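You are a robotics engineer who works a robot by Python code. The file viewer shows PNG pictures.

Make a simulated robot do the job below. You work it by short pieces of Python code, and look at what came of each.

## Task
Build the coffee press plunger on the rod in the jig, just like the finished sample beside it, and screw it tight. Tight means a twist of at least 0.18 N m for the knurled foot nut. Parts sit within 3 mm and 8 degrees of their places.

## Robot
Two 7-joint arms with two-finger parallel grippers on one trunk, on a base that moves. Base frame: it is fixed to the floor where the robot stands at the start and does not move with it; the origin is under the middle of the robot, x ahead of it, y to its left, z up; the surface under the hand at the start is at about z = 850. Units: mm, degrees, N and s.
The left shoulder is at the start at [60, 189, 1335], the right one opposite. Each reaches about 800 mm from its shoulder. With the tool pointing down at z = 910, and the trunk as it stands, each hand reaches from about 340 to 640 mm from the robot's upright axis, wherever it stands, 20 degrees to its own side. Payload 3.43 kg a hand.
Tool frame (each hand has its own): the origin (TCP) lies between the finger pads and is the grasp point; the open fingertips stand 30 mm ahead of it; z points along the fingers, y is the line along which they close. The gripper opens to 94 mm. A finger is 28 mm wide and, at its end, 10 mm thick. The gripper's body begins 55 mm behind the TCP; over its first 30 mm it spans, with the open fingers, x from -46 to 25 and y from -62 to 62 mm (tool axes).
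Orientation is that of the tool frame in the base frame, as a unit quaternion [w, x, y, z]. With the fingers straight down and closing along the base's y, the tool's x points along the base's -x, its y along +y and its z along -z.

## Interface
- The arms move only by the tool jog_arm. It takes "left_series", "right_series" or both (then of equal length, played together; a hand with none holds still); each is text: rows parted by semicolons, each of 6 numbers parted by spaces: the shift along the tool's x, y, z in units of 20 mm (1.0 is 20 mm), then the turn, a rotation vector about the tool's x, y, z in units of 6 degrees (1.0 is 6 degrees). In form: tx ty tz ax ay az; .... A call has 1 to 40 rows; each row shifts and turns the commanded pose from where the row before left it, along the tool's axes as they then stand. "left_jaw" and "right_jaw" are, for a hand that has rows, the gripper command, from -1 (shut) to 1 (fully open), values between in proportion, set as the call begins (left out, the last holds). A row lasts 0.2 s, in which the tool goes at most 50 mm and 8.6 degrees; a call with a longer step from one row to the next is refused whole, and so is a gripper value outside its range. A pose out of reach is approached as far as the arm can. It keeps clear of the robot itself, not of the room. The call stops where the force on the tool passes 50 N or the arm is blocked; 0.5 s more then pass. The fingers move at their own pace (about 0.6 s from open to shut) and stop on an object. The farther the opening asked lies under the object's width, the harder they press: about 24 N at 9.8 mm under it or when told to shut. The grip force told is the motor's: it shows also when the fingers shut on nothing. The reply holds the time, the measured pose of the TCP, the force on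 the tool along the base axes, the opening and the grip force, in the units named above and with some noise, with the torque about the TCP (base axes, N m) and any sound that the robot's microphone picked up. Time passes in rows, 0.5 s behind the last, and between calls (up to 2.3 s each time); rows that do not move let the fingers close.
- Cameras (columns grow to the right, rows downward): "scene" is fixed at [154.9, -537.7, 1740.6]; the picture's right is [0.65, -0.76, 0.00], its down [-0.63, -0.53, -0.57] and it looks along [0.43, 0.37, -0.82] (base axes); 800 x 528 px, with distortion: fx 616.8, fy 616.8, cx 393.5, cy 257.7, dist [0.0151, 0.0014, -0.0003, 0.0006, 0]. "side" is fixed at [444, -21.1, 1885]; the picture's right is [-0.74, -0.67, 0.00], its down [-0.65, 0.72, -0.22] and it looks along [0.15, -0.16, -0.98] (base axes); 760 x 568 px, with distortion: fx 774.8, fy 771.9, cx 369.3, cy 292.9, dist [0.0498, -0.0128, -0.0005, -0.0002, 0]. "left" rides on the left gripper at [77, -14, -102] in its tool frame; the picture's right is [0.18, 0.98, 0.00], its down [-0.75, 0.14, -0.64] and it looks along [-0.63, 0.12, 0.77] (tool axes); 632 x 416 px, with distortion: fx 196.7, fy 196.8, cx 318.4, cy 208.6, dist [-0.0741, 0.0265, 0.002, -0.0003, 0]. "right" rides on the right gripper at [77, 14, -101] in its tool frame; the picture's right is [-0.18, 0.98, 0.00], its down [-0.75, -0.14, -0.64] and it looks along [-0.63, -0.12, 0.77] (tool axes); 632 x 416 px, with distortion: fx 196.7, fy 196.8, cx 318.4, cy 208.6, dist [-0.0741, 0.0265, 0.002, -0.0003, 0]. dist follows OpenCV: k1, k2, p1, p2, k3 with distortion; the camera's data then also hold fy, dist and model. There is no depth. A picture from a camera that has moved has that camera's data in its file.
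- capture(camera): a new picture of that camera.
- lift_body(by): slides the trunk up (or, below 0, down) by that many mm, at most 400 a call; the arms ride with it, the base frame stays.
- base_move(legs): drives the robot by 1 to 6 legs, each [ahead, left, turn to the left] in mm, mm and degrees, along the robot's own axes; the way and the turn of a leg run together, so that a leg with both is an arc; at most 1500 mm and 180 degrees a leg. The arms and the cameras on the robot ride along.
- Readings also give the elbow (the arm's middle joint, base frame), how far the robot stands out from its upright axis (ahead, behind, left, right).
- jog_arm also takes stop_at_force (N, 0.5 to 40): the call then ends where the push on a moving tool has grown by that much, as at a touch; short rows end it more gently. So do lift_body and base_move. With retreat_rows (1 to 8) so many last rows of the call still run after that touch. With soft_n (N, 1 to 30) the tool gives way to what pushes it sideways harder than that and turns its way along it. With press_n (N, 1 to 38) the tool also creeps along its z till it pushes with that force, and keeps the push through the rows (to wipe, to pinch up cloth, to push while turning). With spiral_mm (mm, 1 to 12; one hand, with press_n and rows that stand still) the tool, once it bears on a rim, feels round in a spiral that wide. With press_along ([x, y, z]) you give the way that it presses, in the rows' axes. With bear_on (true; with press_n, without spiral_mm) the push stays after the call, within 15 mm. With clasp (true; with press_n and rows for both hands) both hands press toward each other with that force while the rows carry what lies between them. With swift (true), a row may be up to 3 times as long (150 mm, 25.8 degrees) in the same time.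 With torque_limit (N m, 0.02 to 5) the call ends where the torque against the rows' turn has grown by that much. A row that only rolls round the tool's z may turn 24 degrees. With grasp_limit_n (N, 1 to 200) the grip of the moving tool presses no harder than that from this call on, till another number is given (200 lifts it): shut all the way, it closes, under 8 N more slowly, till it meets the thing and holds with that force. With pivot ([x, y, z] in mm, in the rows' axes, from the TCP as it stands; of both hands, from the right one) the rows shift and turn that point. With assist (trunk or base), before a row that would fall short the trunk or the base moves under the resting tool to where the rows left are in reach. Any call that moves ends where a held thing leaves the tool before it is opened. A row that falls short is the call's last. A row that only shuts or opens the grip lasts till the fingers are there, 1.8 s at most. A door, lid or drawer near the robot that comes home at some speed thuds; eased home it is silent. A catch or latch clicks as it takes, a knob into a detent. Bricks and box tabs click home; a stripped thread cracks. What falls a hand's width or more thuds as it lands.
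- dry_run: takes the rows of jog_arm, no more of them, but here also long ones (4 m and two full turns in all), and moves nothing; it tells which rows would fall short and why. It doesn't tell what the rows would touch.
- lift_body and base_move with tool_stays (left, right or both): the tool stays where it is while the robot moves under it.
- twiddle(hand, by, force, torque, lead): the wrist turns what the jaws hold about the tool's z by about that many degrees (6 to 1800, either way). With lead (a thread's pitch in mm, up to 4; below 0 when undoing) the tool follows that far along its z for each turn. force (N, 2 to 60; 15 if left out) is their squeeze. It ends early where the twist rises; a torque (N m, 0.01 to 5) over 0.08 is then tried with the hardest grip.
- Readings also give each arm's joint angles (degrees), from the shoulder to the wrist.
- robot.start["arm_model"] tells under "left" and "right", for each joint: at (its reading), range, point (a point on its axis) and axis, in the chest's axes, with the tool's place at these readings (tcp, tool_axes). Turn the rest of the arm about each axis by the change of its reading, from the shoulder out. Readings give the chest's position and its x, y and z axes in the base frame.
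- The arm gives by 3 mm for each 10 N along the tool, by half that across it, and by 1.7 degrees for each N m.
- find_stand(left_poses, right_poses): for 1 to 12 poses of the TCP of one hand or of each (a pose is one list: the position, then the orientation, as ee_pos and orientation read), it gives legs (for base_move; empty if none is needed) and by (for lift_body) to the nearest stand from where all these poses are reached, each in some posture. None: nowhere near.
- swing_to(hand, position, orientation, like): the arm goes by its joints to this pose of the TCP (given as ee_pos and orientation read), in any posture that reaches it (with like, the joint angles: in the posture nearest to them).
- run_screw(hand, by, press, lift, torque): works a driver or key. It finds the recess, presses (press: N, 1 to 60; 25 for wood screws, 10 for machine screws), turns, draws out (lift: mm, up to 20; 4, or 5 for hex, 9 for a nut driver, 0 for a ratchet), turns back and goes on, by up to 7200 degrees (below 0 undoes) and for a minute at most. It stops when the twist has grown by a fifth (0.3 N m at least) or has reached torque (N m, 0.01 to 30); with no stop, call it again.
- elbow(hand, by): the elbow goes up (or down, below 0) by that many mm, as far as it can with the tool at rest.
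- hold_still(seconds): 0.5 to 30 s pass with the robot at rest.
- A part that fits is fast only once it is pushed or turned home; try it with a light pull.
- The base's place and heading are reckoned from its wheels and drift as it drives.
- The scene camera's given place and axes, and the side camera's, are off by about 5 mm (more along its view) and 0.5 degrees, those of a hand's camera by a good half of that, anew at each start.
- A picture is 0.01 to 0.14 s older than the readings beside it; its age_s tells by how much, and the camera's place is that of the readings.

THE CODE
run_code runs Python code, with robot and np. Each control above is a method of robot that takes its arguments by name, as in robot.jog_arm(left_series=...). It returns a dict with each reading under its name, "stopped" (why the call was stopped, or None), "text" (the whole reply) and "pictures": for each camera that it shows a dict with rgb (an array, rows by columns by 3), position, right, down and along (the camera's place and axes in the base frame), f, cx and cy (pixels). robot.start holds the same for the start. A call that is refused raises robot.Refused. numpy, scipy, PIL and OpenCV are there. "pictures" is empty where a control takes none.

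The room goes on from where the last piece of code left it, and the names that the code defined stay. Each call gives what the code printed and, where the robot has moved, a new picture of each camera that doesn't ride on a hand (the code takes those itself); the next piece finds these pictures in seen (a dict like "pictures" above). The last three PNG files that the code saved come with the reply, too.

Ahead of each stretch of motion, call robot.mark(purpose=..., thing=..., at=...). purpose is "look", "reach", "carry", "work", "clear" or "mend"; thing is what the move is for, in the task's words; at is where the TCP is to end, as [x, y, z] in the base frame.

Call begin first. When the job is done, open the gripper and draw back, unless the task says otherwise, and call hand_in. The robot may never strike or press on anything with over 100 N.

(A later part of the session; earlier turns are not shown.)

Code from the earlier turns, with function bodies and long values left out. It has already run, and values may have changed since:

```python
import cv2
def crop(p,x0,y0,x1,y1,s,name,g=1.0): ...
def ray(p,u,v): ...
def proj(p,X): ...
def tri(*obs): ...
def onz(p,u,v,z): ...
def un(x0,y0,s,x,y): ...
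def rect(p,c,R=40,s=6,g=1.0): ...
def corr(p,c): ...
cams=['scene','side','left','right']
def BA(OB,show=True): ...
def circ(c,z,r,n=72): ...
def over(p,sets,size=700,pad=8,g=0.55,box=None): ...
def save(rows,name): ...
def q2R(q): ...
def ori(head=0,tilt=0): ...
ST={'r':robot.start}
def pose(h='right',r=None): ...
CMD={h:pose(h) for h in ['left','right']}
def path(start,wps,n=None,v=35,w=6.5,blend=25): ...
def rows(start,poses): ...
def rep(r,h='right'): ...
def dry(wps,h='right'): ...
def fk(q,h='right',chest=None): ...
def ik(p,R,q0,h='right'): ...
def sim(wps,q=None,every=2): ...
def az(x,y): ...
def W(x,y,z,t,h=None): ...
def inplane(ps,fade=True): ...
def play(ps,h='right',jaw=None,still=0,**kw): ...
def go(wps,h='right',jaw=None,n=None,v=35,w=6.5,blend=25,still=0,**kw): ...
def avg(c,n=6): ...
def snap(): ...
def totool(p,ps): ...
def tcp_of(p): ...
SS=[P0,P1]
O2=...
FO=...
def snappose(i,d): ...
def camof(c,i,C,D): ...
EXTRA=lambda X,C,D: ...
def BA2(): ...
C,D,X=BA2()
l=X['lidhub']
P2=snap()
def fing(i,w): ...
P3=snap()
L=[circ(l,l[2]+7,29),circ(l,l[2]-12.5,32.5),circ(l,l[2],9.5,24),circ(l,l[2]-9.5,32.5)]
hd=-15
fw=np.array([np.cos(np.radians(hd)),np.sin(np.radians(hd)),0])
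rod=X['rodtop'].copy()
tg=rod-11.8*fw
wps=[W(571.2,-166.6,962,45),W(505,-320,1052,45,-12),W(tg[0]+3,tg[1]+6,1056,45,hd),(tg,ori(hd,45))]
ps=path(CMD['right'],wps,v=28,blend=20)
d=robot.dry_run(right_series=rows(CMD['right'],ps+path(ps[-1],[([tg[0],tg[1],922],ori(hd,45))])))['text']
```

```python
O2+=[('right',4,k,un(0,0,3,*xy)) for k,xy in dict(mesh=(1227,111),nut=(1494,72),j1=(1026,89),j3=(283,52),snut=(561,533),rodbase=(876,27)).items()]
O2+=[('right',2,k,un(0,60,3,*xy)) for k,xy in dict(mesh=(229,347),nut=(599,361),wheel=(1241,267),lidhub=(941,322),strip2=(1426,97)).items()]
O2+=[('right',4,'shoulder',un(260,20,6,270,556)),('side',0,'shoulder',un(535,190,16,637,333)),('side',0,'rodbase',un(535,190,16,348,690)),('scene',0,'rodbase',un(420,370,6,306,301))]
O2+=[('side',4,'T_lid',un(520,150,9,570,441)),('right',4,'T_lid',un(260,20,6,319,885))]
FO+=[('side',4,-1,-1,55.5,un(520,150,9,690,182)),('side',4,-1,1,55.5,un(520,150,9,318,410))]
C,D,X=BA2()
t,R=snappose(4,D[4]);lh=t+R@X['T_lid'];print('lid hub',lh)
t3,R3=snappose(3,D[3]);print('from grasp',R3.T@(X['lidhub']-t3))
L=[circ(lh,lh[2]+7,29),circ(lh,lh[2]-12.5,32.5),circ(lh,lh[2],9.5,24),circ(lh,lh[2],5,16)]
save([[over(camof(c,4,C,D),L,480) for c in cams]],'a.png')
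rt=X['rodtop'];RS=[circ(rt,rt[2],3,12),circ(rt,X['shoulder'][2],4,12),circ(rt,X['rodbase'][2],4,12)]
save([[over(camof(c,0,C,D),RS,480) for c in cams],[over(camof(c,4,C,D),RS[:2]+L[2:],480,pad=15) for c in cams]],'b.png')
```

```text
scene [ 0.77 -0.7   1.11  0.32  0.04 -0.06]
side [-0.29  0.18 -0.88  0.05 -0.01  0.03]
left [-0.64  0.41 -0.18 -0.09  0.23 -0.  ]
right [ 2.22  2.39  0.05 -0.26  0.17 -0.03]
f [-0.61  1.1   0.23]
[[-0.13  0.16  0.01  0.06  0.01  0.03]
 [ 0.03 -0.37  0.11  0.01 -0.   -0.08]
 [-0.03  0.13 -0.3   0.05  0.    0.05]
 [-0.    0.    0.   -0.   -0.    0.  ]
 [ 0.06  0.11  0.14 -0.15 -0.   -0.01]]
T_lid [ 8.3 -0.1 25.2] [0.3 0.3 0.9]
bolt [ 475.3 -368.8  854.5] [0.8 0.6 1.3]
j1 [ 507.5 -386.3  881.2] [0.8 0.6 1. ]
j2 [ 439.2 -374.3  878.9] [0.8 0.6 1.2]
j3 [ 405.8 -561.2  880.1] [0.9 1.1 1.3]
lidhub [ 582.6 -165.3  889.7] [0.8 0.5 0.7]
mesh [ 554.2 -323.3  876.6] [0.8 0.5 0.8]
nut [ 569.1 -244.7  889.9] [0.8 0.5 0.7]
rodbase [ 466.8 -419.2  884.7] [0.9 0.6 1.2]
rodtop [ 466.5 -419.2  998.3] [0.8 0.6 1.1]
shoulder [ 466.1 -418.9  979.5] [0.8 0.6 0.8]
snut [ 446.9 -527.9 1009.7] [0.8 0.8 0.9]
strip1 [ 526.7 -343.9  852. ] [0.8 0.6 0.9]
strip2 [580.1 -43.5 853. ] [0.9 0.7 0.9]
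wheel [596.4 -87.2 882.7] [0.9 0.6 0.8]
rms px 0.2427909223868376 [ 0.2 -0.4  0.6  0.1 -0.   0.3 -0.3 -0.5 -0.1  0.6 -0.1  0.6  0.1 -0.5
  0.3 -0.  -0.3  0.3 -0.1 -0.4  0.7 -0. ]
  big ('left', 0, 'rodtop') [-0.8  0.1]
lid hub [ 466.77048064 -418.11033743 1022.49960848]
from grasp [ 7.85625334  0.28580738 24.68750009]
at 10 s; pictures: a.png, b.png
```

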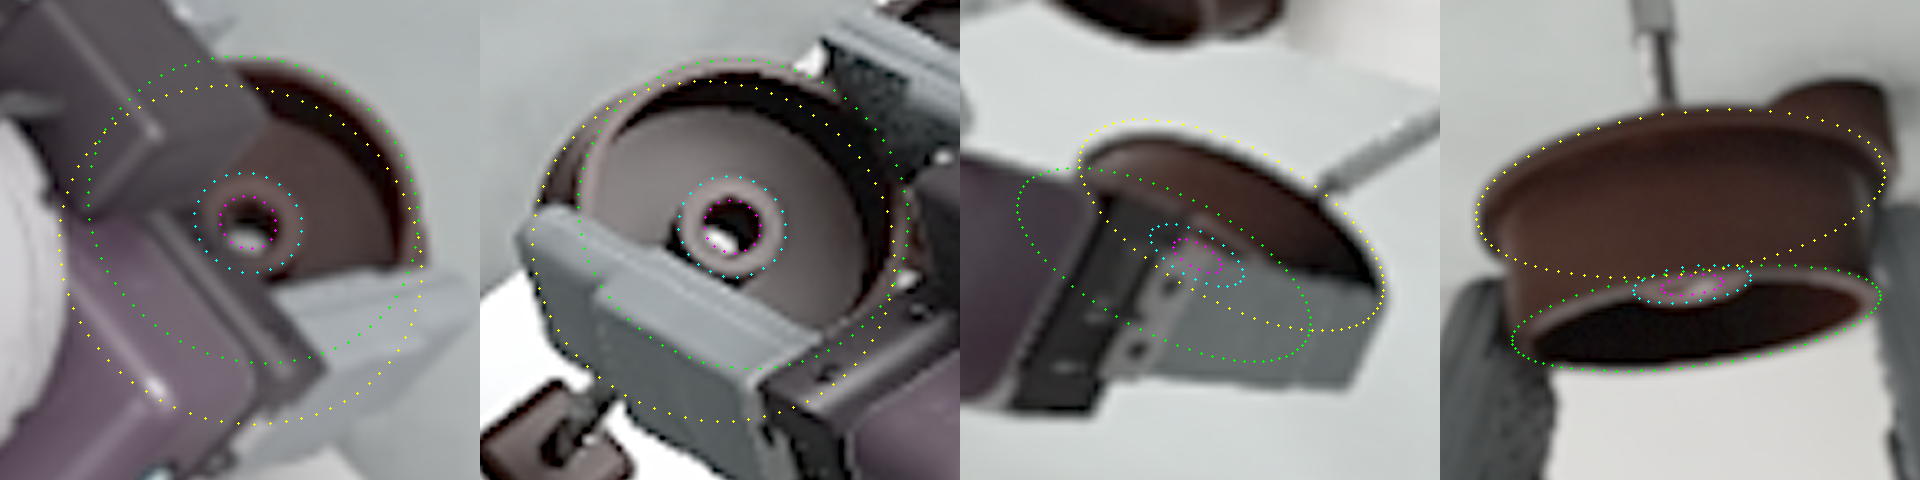

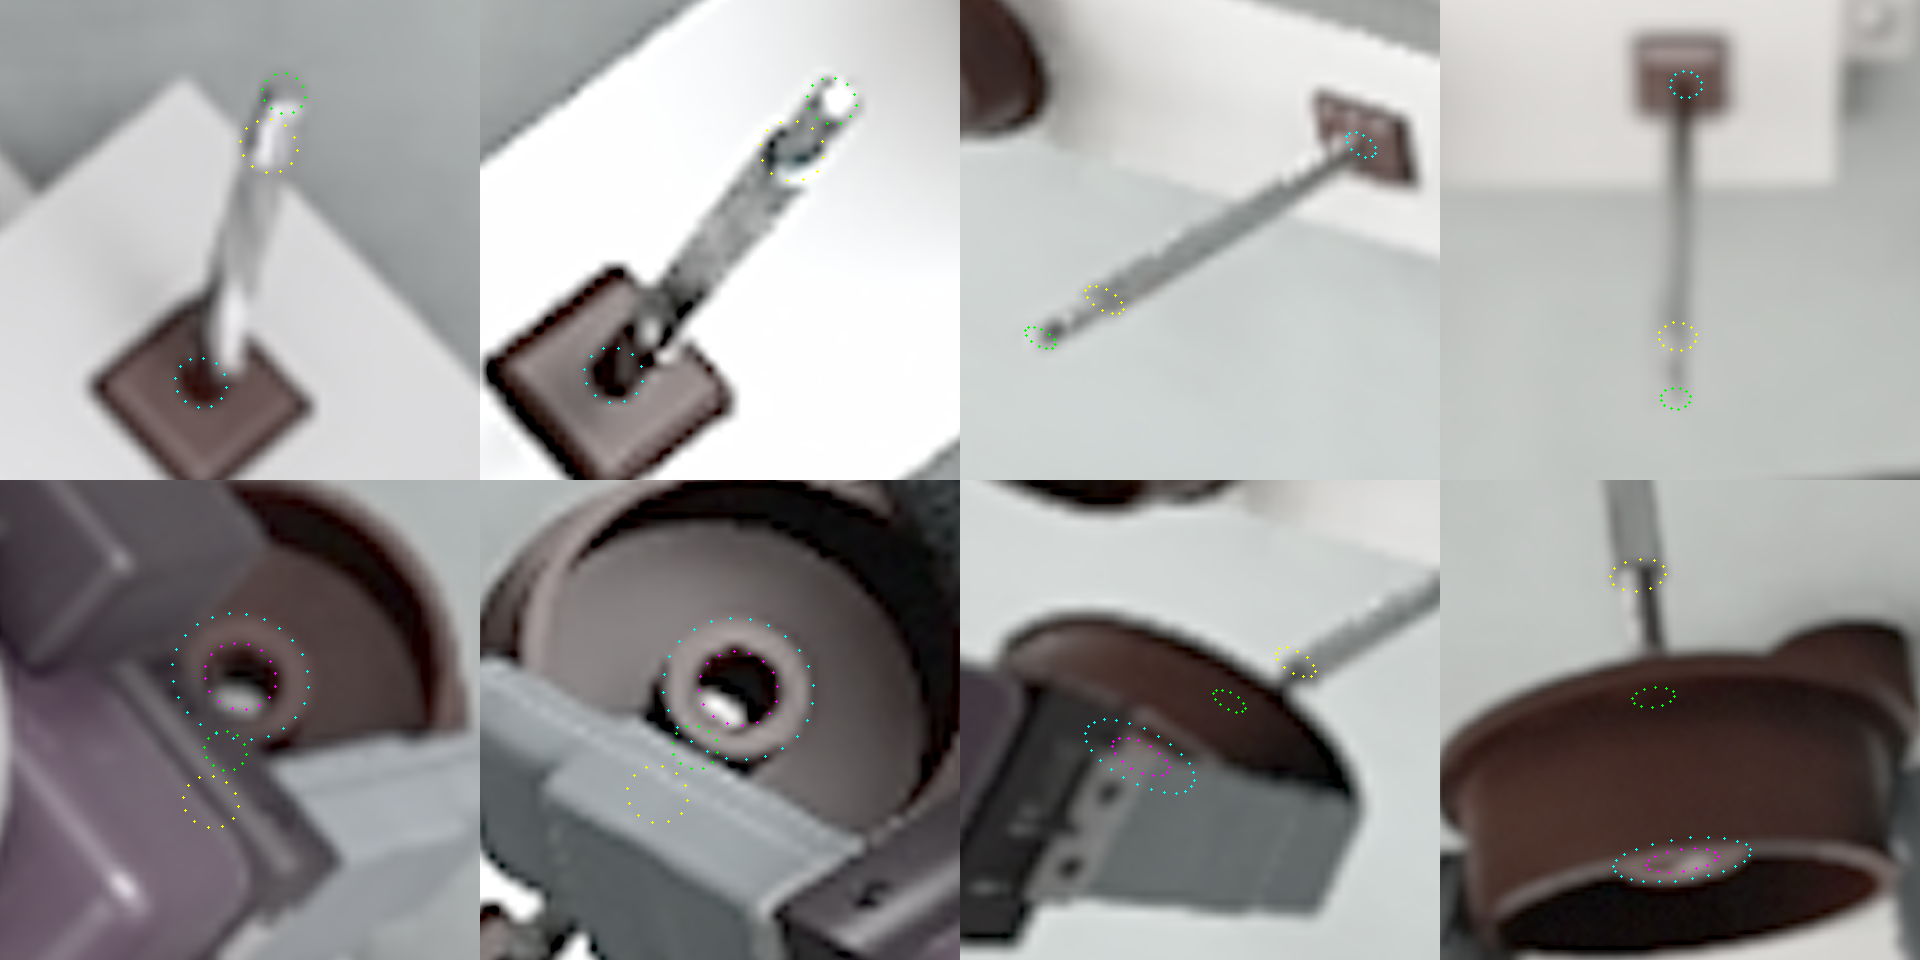

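```python
p0,R0=CMD['right'];p1=p0+[-0.2,-0.7,0]
zs=np.cumsum([3,4,4,4,4,4,4,4,4]+[5]*16+[3,2,1.5,1.2,1,1,1,1])
ps=[(p1-[0,0,z],R0) for z in zs];print(ps[-1][0])
robot.mark(purpose='carry',thing='lid',at=[float(p1[0]),float(p1[1]),921])
play(ps,stop_at_force=4)
P5=snap();SS.append(P5);print(tcp_of(P5['right'])[0])
t,R=tcp_of(P5['right']);print('lid hub',t+R@X['T_lid'])
crop(P5['right'],0,60,632,360,3,'a.png',0.7)
crop(P5['right'],110,110,290,320,5,'b.png',0.6)
crop(P5['side'],500,150,660,290,7,'c.png',0.7)
```

```text
[ 454.8525517  -416.70685954  917.3       ]
t 16.9 stop stopped in row 30 (right hand): the force on the tool changed by as much as was asked; the commanded pose now lies on the row's line, as far along as the tool got pos [ 455.3 -417.1  925.8] err [ 0.4 -0.4  8.5] rot err [-0.1  -0.2   0.16] F [-0.6, -0.1, 0.4] M [0.01, 0.03, -0.01] w 55.5 gf 18.7
  > right joints allow a turn about the tool's z of: [170.0, -170.0]
  > stopped in row 30 (right hand): the force on the tool changed by as much as was asked; the commanded pose now lies on the row's line, as far along as the tool got
q [36.7, 60.8, 42.7, 77.3, -21.3, -46.1, -0.7] chest [2.8, -1.0, 1333.6]
[ 454.71815153 -415.06823563  925.47341636]
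lid hub [ 466.26788161 -418.34922059  901.86977017]
at 17 s; pictures: scene, side, a.png, b.png, c.png
```

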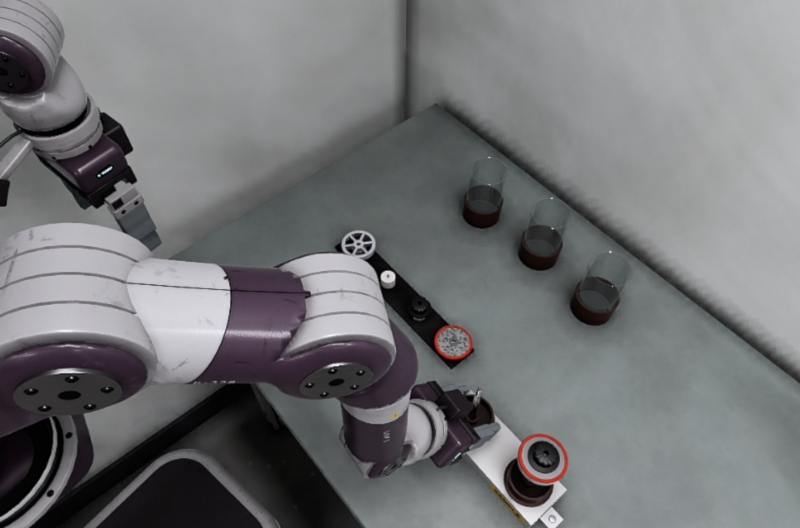

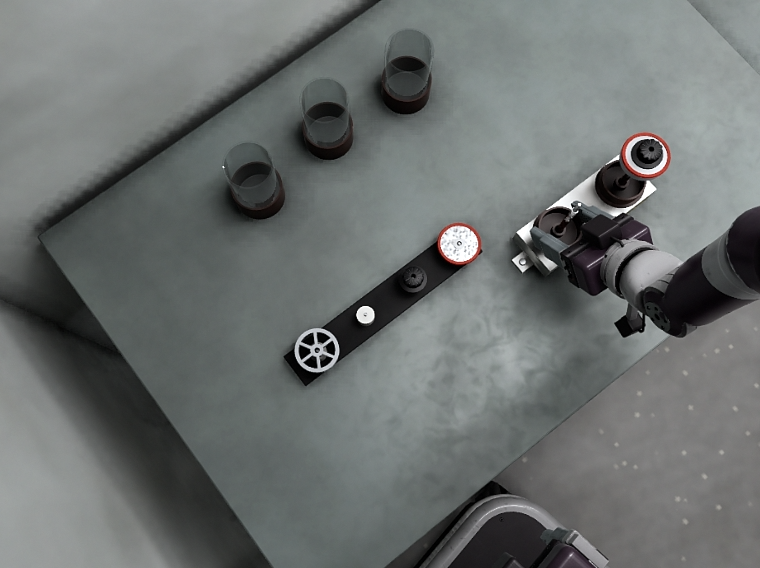

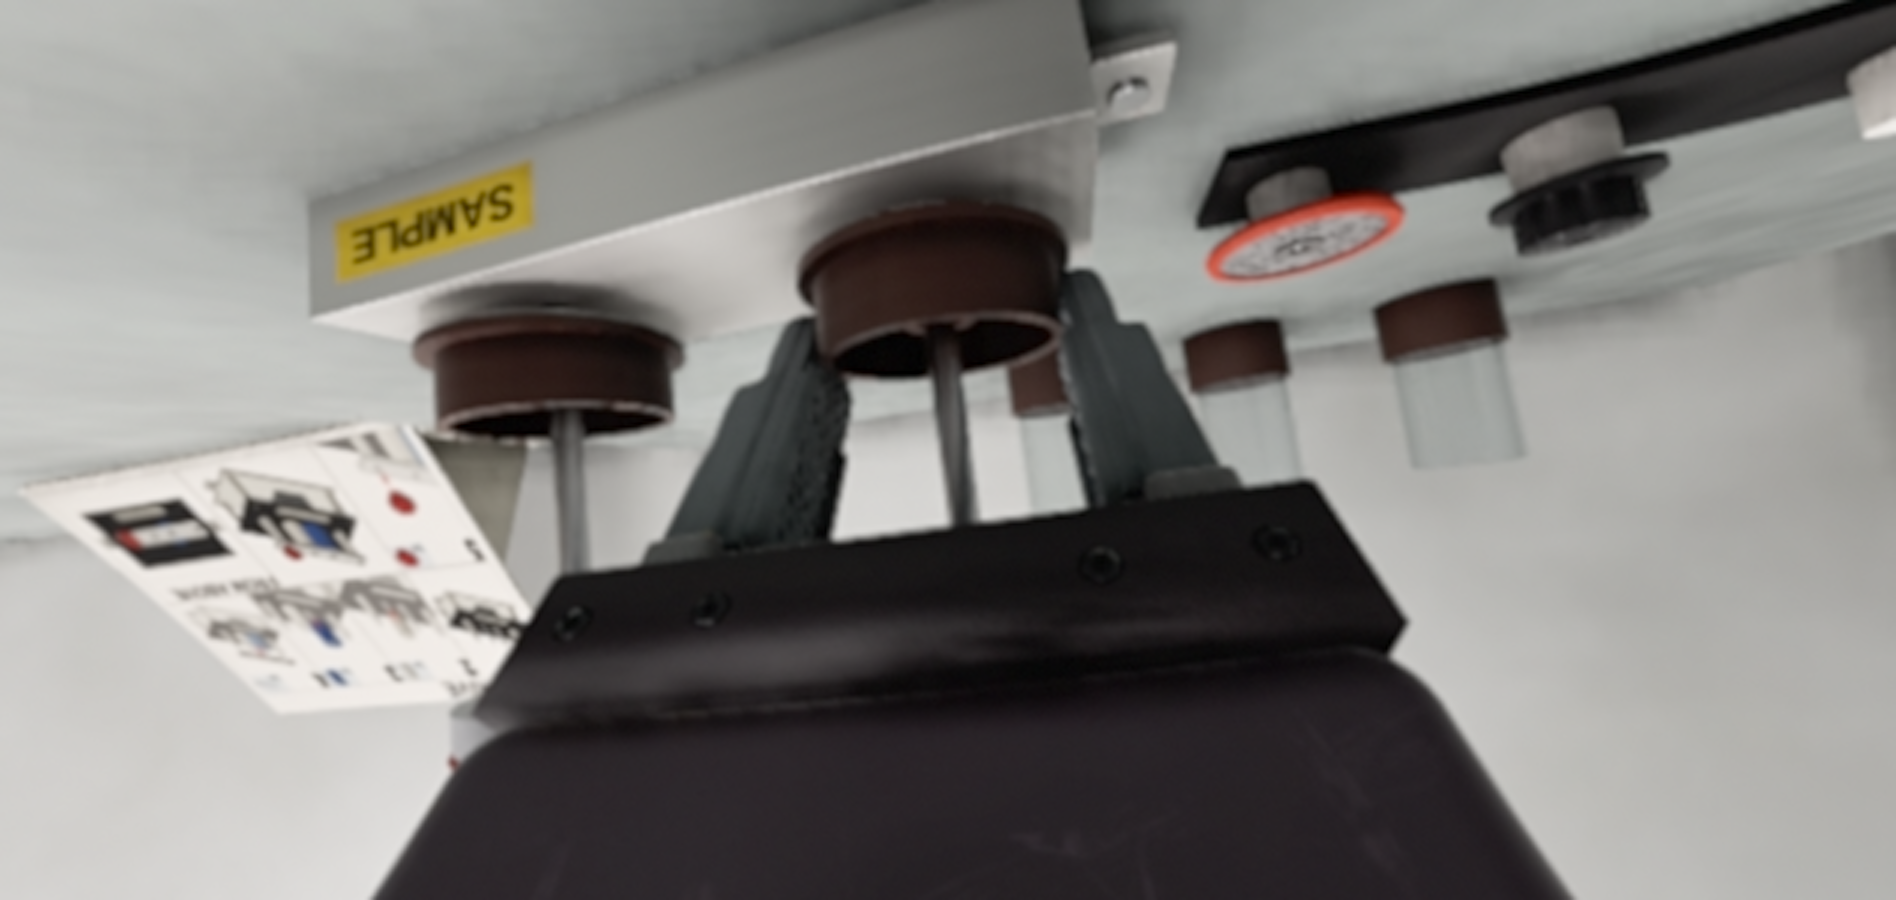

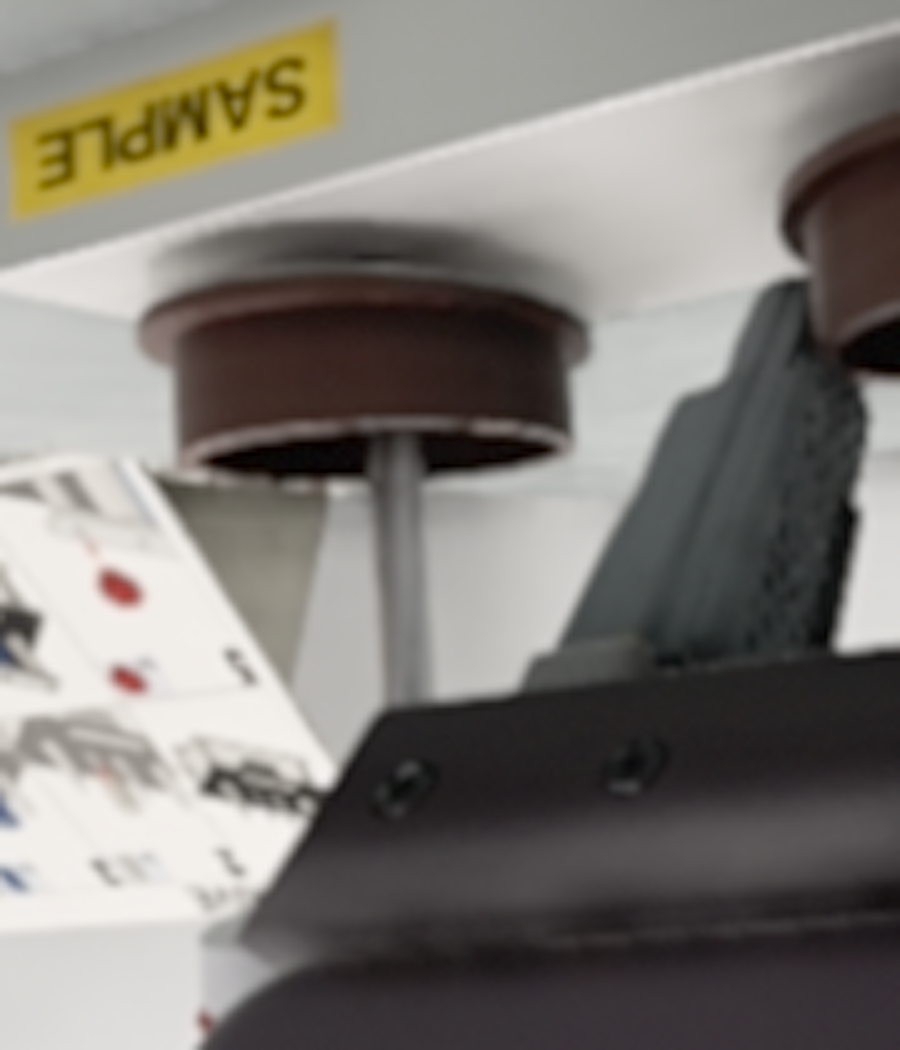

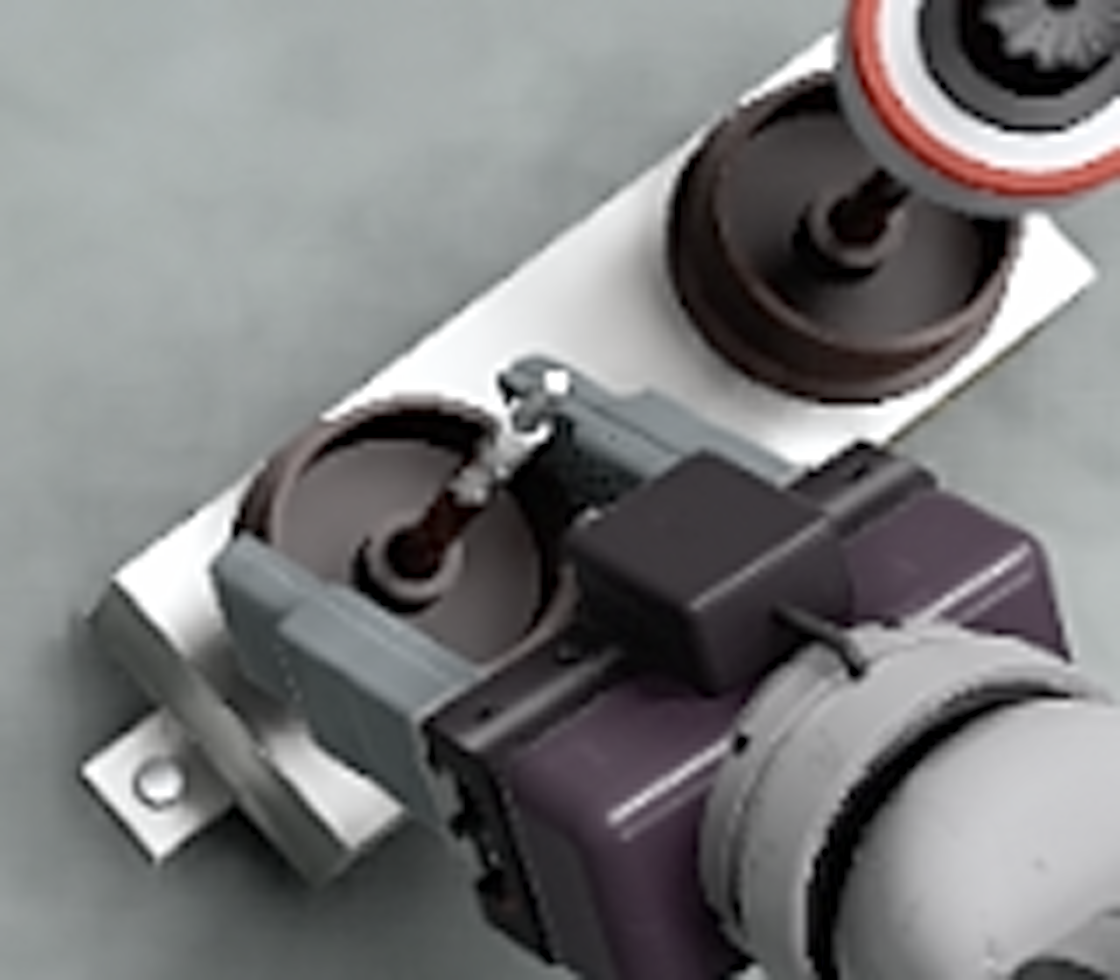

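```python
def look(p,tg,half=40,size=900,g=0.7,asp=0.6):
    tg=np.array(tg,float);a=tg-p['position'];a/=np.linalg.norm(a);rr=np.cross(a,[0,0,1.]);rr/=np.linalg.norm(rr);up=np.cross(rr,a)
    H=int(size*asp);ii,jj=np.mgrid[0:H,0:size];s=2*half/size
    Xs=tg+((jj-size/2)*s)[...,None]*rr-((ii-H/2)*s)[...,None]*up
    uv=proj(p,Xs.reshape(-1,3)).reshape(H,size,2).astype(np.float32)
    im=cv2.remap(p['f32'],uv[...,0],uv[...,1],cv2.INTER_LANCZOS4)
    return (255*(np.clip(im,0,255)/255)**g).astype(np.uint8)
sm=np.r_[X['snut'][:2],990]
save([[look(camof('right',4,C,D),sm),look(camof('right',1,C,D),X['mesh'])],[look(camof('left',0,C,D),sm),look(camof('right',2,C,D),X['mesh'])]],'a.png')
save([[rect(camof('right',4,C,D),X['mesh']-[0,0,1],34,9),rect(camof('right',1,C,D),X['mesh']-[0,0,1],34,9),rect(camof('side',0,C,D),X['mesh']-[0,0,1],34,9,2.5)]],'b.png')
```

```text
at 17 s; pictures: a.png, b.png
```

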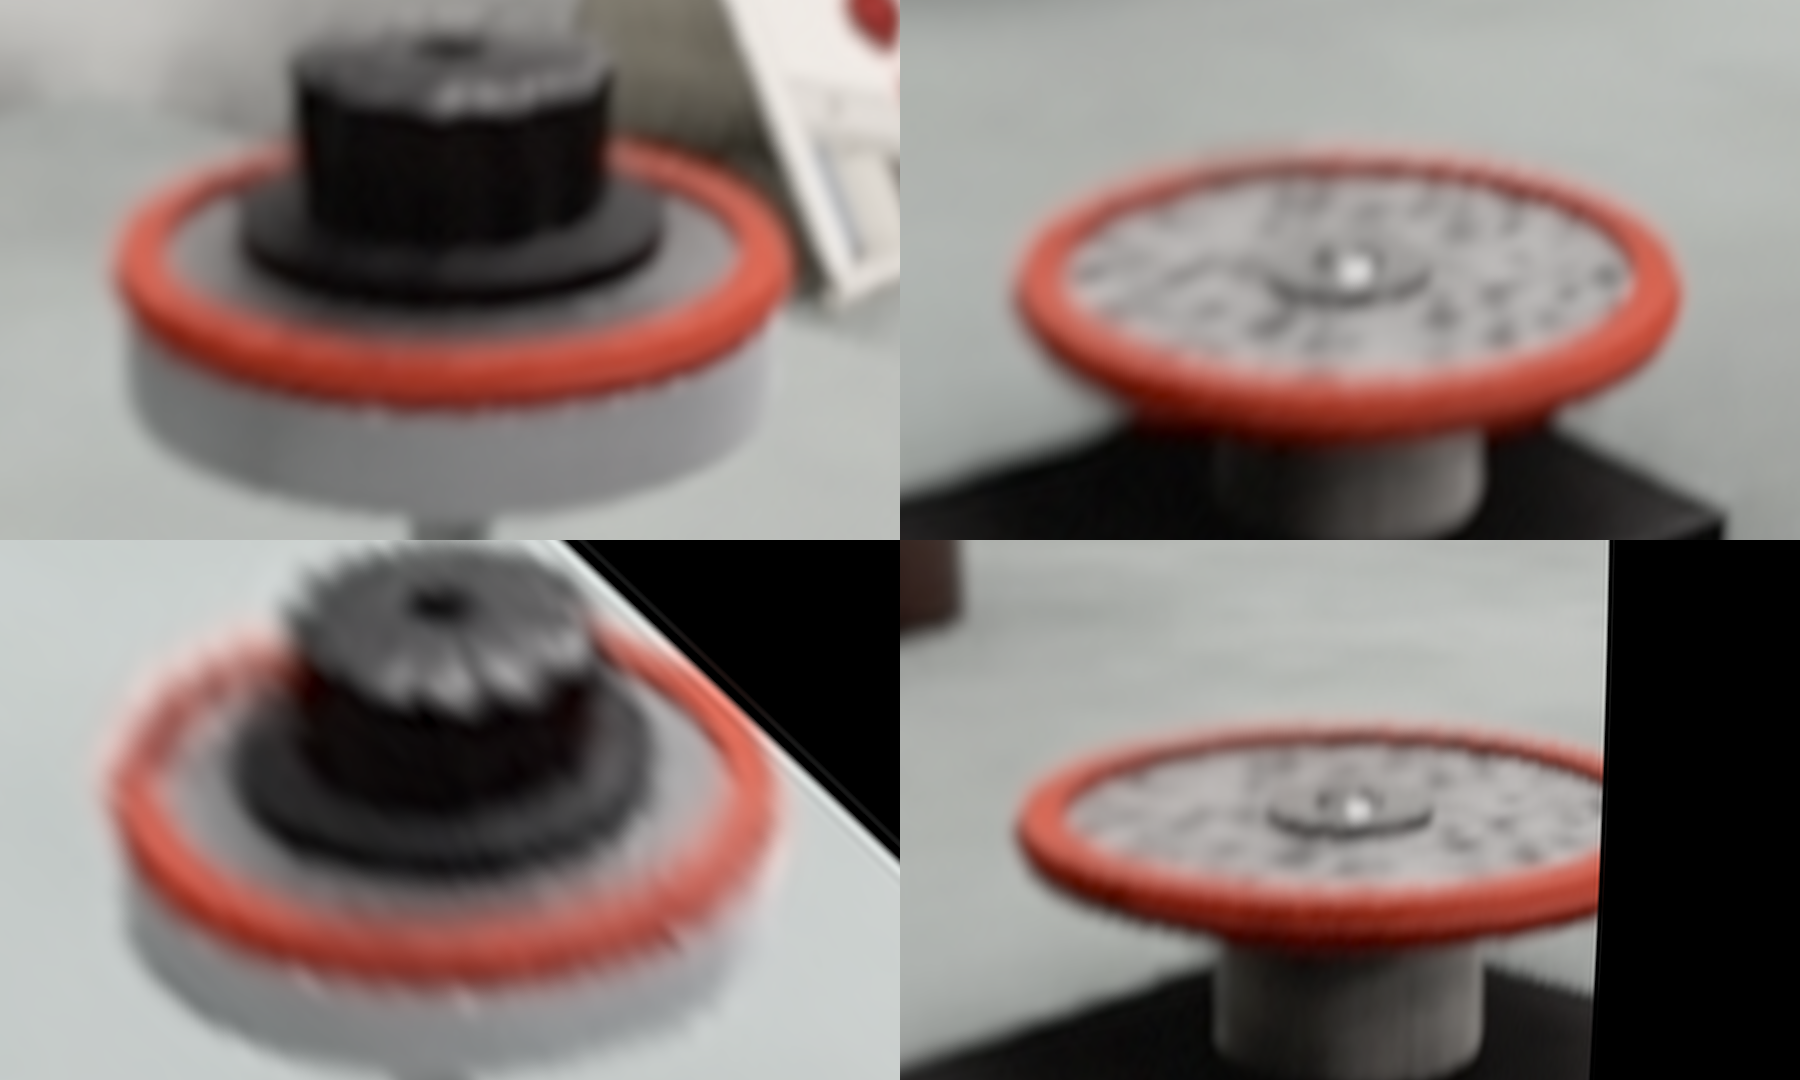

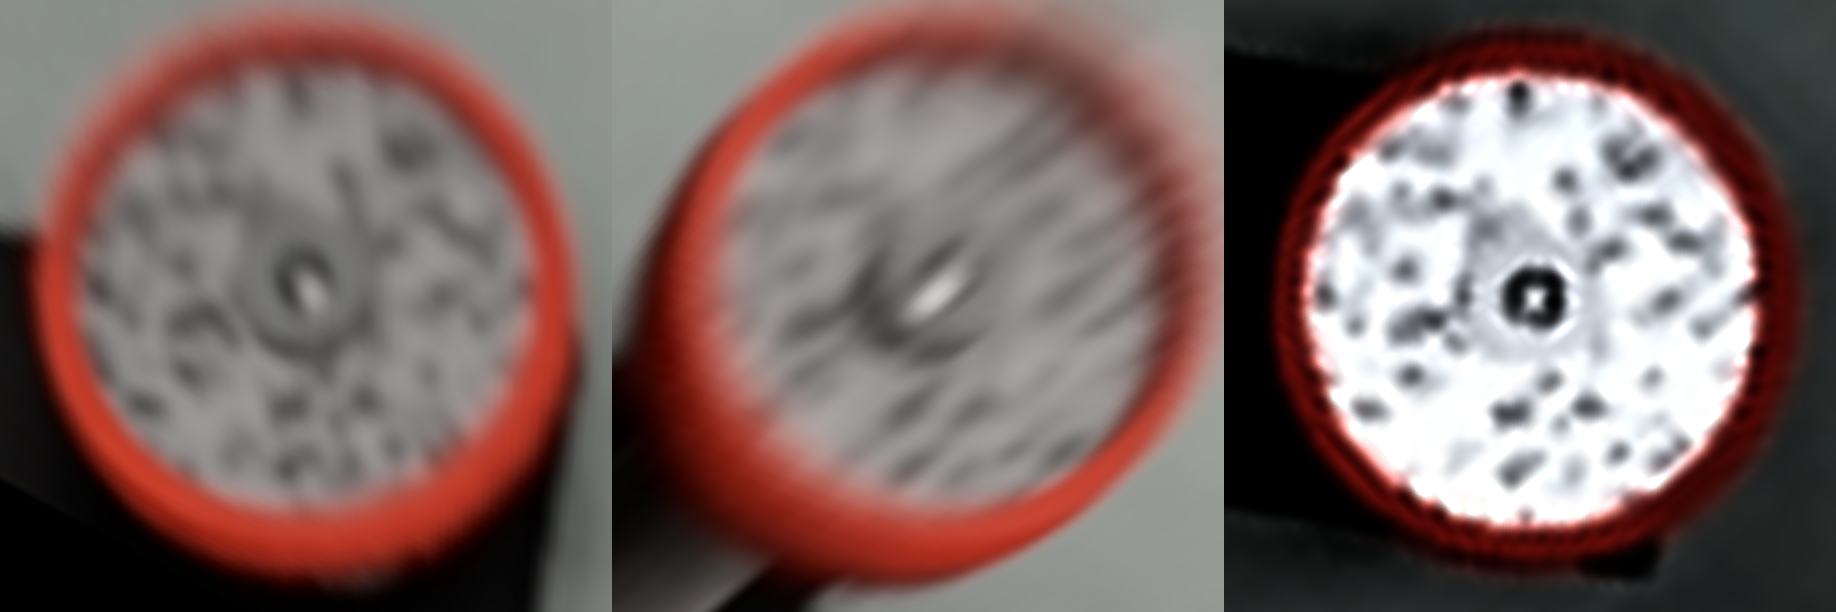

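```python
CMD['right']=(np.array([p1[0],p1[1],924.8]),R0)
OFF=np.array([-0.1,1.0,1.1])
def fwd(h): return np.array([np.cos(np.radians(h)),np.sin(np.radians(h)),0])
wh=X['wheel'];hw=az(wh[0],wh[1]);g=wh-11.3*fwd(hw)-OFF;g[2]=899
w1=[(CMD['right'][0]-52*fw+[0,0,36],R0),W(412,-335,965,45,-12),(g-40*fwd(hw)+[0,0,48],ori(hw,45)),(g,ori(hw,45))]
ps=path(CMD['right'],w1,v=32,blend=20)
d=robot.dry_run(right_series=rows(CMD['right'],ps))['text'];print(len(ps),d,g)
for p,R in ps: print(p.round())
if 'every row' in d:
    robot.mark(purpose='clear',thing='lid',at=list(map(float,CMD['right'][0])))
    play([CMD['right']],jaw=74)
    robot.mark(purpose='reach',thing='spoked plate',at=list(map(float,g)))
    play(ps)
    P6=snap();SS.append(P6);print(tcp_of(P6['right'])[0])
    L=[circ(wh,wh[2],28.5),circ(wh,wh[2]-8,28.5),circ(wh,wh[2],3,12)]
    save([[over(camof(c,6,C,D),L+[fing(6,74)],640) for c in ['scene','side','right']]],'a.png')
    crop(P6['side'],500,110,690,290,6,'b.png',0.7)
```

```text
20 every row is in reach [585.37824845 -90.26565603 899.        ]
[ 452. -416.  927.]
[ 443. -414.  933.]
[ 429. -410.  943.]
[ 412. -403.  956.]
[ 407. -381.  962.]
[ 410. -351.  964.]
[ 419. -324.  964.]
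[ 433. -298.  962.]
[ 447. -272.  960.]
[ 462. -247.  958.]
[ 476. -221.  956.]
[ 491. -195.  954.]
[ 506. -169.  952.]
[ 520. -144.  950.]
[ 535. -118.  949.]
[550. -99. 940.]
[565. -94. 924.]
[576. -92. 910.]
[583. -91. 902.]
[585. -90. 899.]
t 17.4 stop None pos [ 455.6 -417.3  925.4] err [ 0.7 -0.6  0.6] rot err [-0.14 -0.04  0.02] F [0.3, 0.3, 0.8] M [0.01, -0.03, 0.02] w 73.4 gf 0.0
  > right joints allow a turn about the tool's z of: [170.0, -170.0]
q [36.7, 60.9, 42.6, 77.3, -21.4, -45.9, -0.6] chest [3.0, -1.2, 1333.6]
t 21.8 stop None pos [586.3 -89.5 899.4] err [0.9 0.8 0.4] rot err [-0.43 -0.03 -0.03] F [-0.1, 0.1, -0.6] M [0.0, -0.01, -0.02] w 73.4 gf 0.0
  > right joints allow a turn about the tool's z of: [170.0, -170.0]
q [-10.9, 73.6, 33.4, 60.1, 0.9, -32.1, -0.9] chest [2.9, -0.4, 1335.3]
[585.97023324 -89.66684265 898.64732027]
at 22 s; pictures: scene, side, a.png, b.png
```

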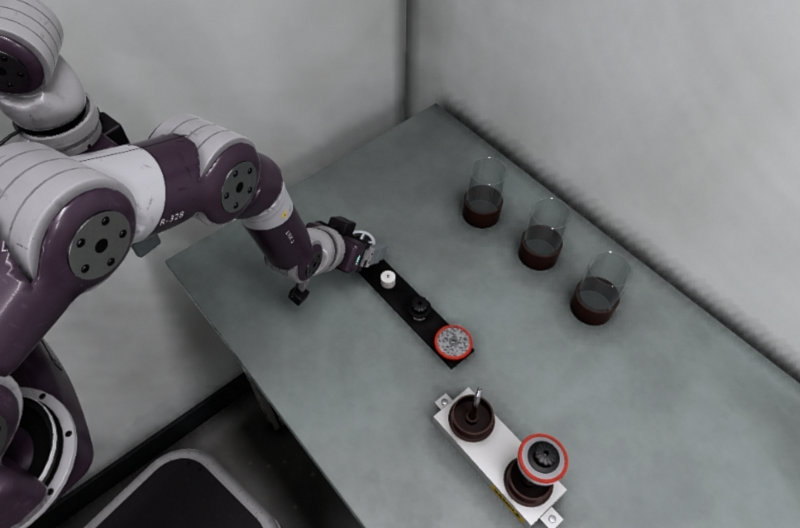

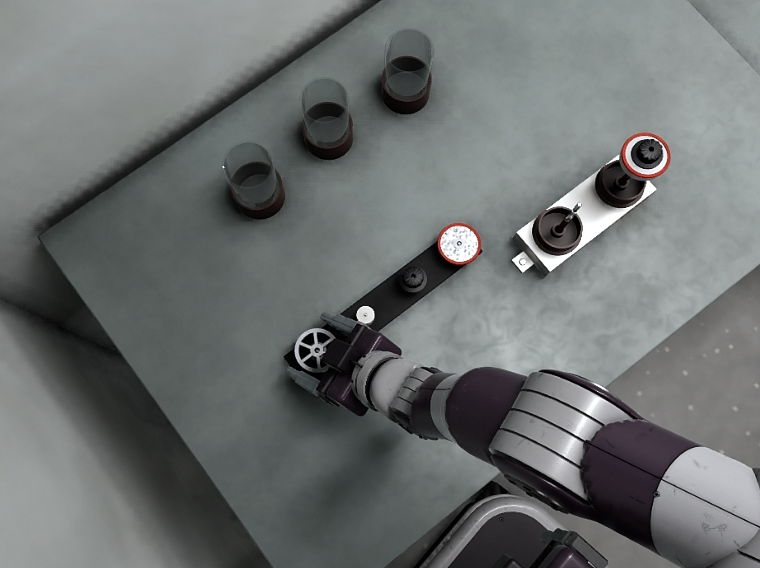

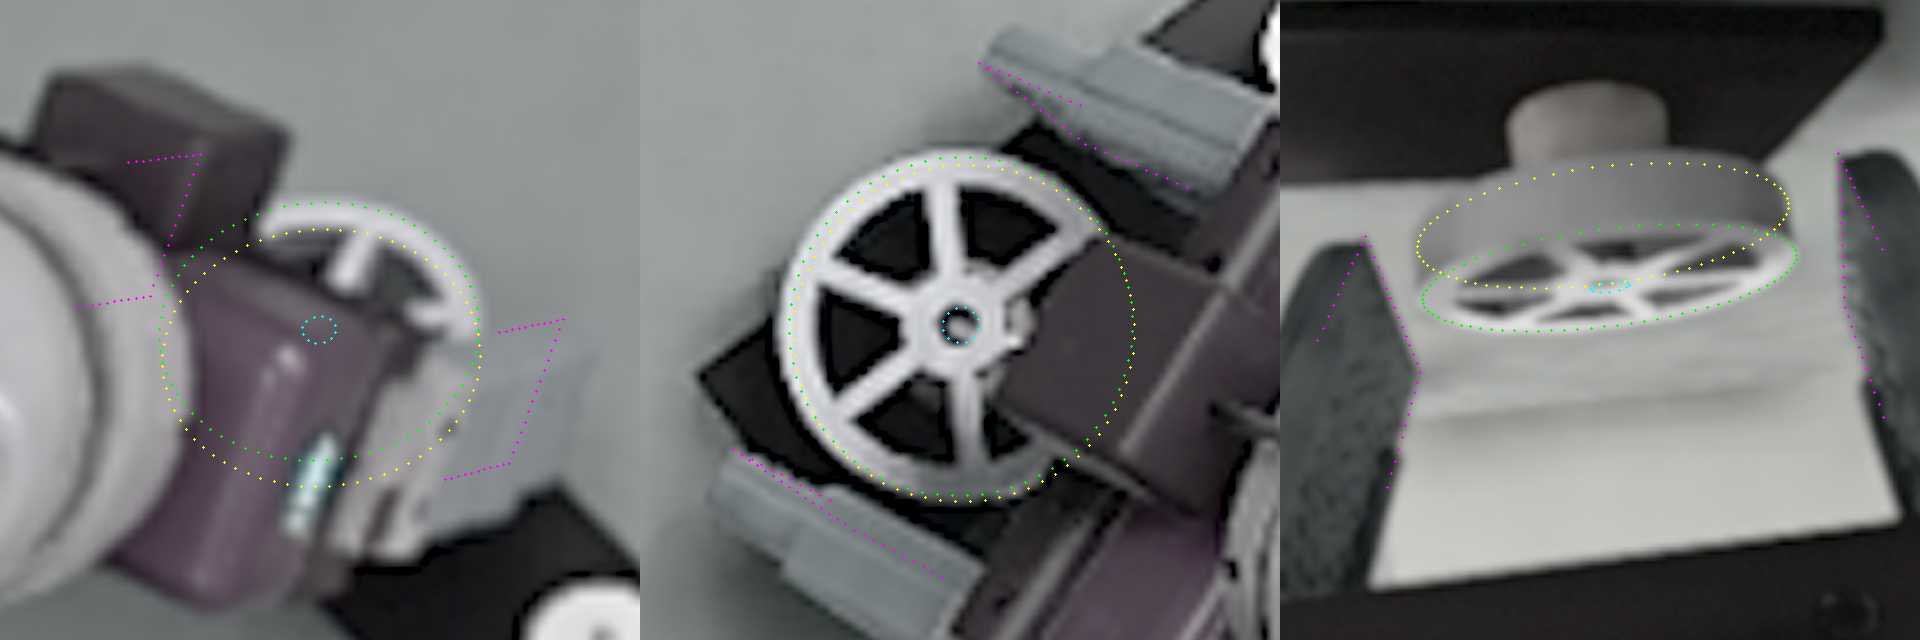

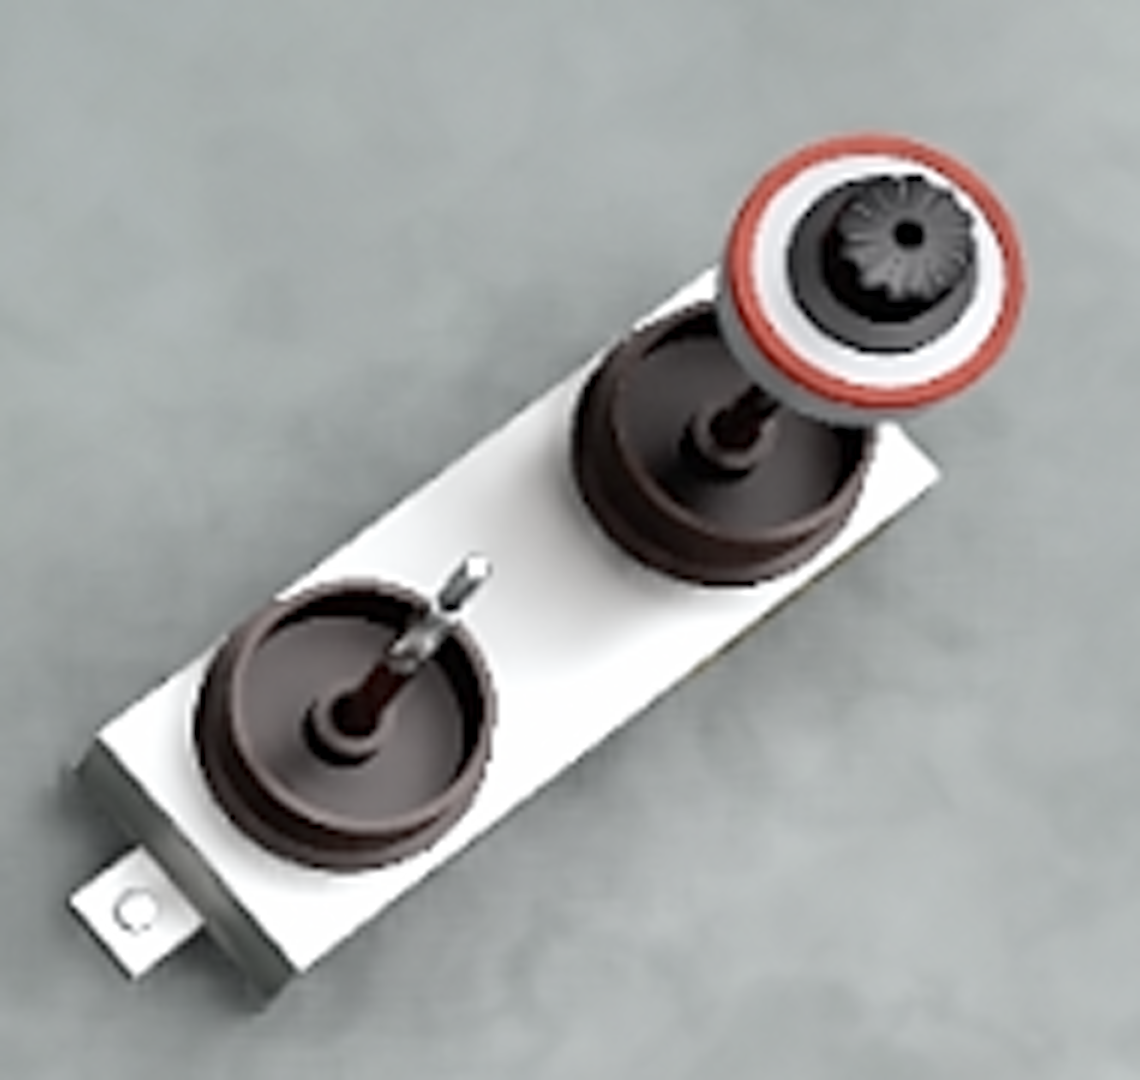

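```python
r=play([CMD['right']],jaw=0,grasp_limit_n=20)
P7=snap();SS.append(P7);t7,R7=tcp_of(P7['right']);Tw=R7.T@(wh-t7);print(Tw)
assert 50<r['right_grip_width']<62
Tw[1]=0
ROD=np.array([466.4,-419.1,999.])
tg=ROD+[0,0,17]-R0@Tw-OFF;print(tg)
wps=[(g+[0,0,52],ori(hw,45)),W(505,-315,1040,45,-12),(tg+[3,7,12],R0),(tg,R0)]
ps=path(CMD['right'],wps,v=30,blend=20)
d=robot.dry_run(right_series=rows(CMD['right'],ps))['text'];print(len(ps),d)
if 'every row' in d:
    robot.mark(purpose='carry',thing='spoked plate',at=list(map(float,tg)))
    play(ps)
    P8=snap();SS.append(P8);t,R=tcp_of(P8['right']);c=t+R@Tw;print(t,c)
    L=[circ(c,c[2],29),circ(c,c[2]-9.5,29),circ(c,c[2],3,12),circ(ROD,979.5,3.5,12)]
    save([[over(camof(k,8,C,D),L,640) for k in ['scene','side','right']]],'a.png')
    crop(P8['side'],555,175,615,235,16,'b.png',1)
    crop(P8['right'],260,90,365,180,12,'c.png',0.8)
```

```text
t 22.8 stop None pos [586.2 -90.6 898.1] err [ 0.8 -0.3 -0.9] rot err [-0.1  -0.15  0.11] F [-0.6, 0.2, -0.8] M [-0.01, 0.01, -0.01] w 54.9 gf 18.8
  > right joints allow a turn about the tool's z of: [170.0, -170.0]
q [-10.7, 73.6, 33.5, 60.1, 0.2, -32.5, -0.3] chest [2.9, -0.4, 1335.3]
[ 1.91378915  0.62335785 18.44289799]
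[ 455.21040871 -417.07496313 1029.29435152]
19 every row is in reach
t 27.1 stop None pos [ 453.7 -417.4 1029.7] err [-1.5 -0.3  0.4] rot err [ 0.09 -0.22 -0.01] F [-0.2, 0.6, 0.3] M [-0.01, -0.01, -0.01] w 54.9 gf 19.3
  > right joints allow a turn about the tool's z of: [170.0, -180.0]
q [36.9, 38.6, 44.9, 92.3, -23.8, -41.4, 2.5] chest [1.5, -1.3, 1336.8]
[ 453.90710508 -416.06160046 1030.17559226] [ 465.24192103 -419.06450128 1015.81218008]
at 27 s; pictures: scene, side, a.png, b.png, c.png
```

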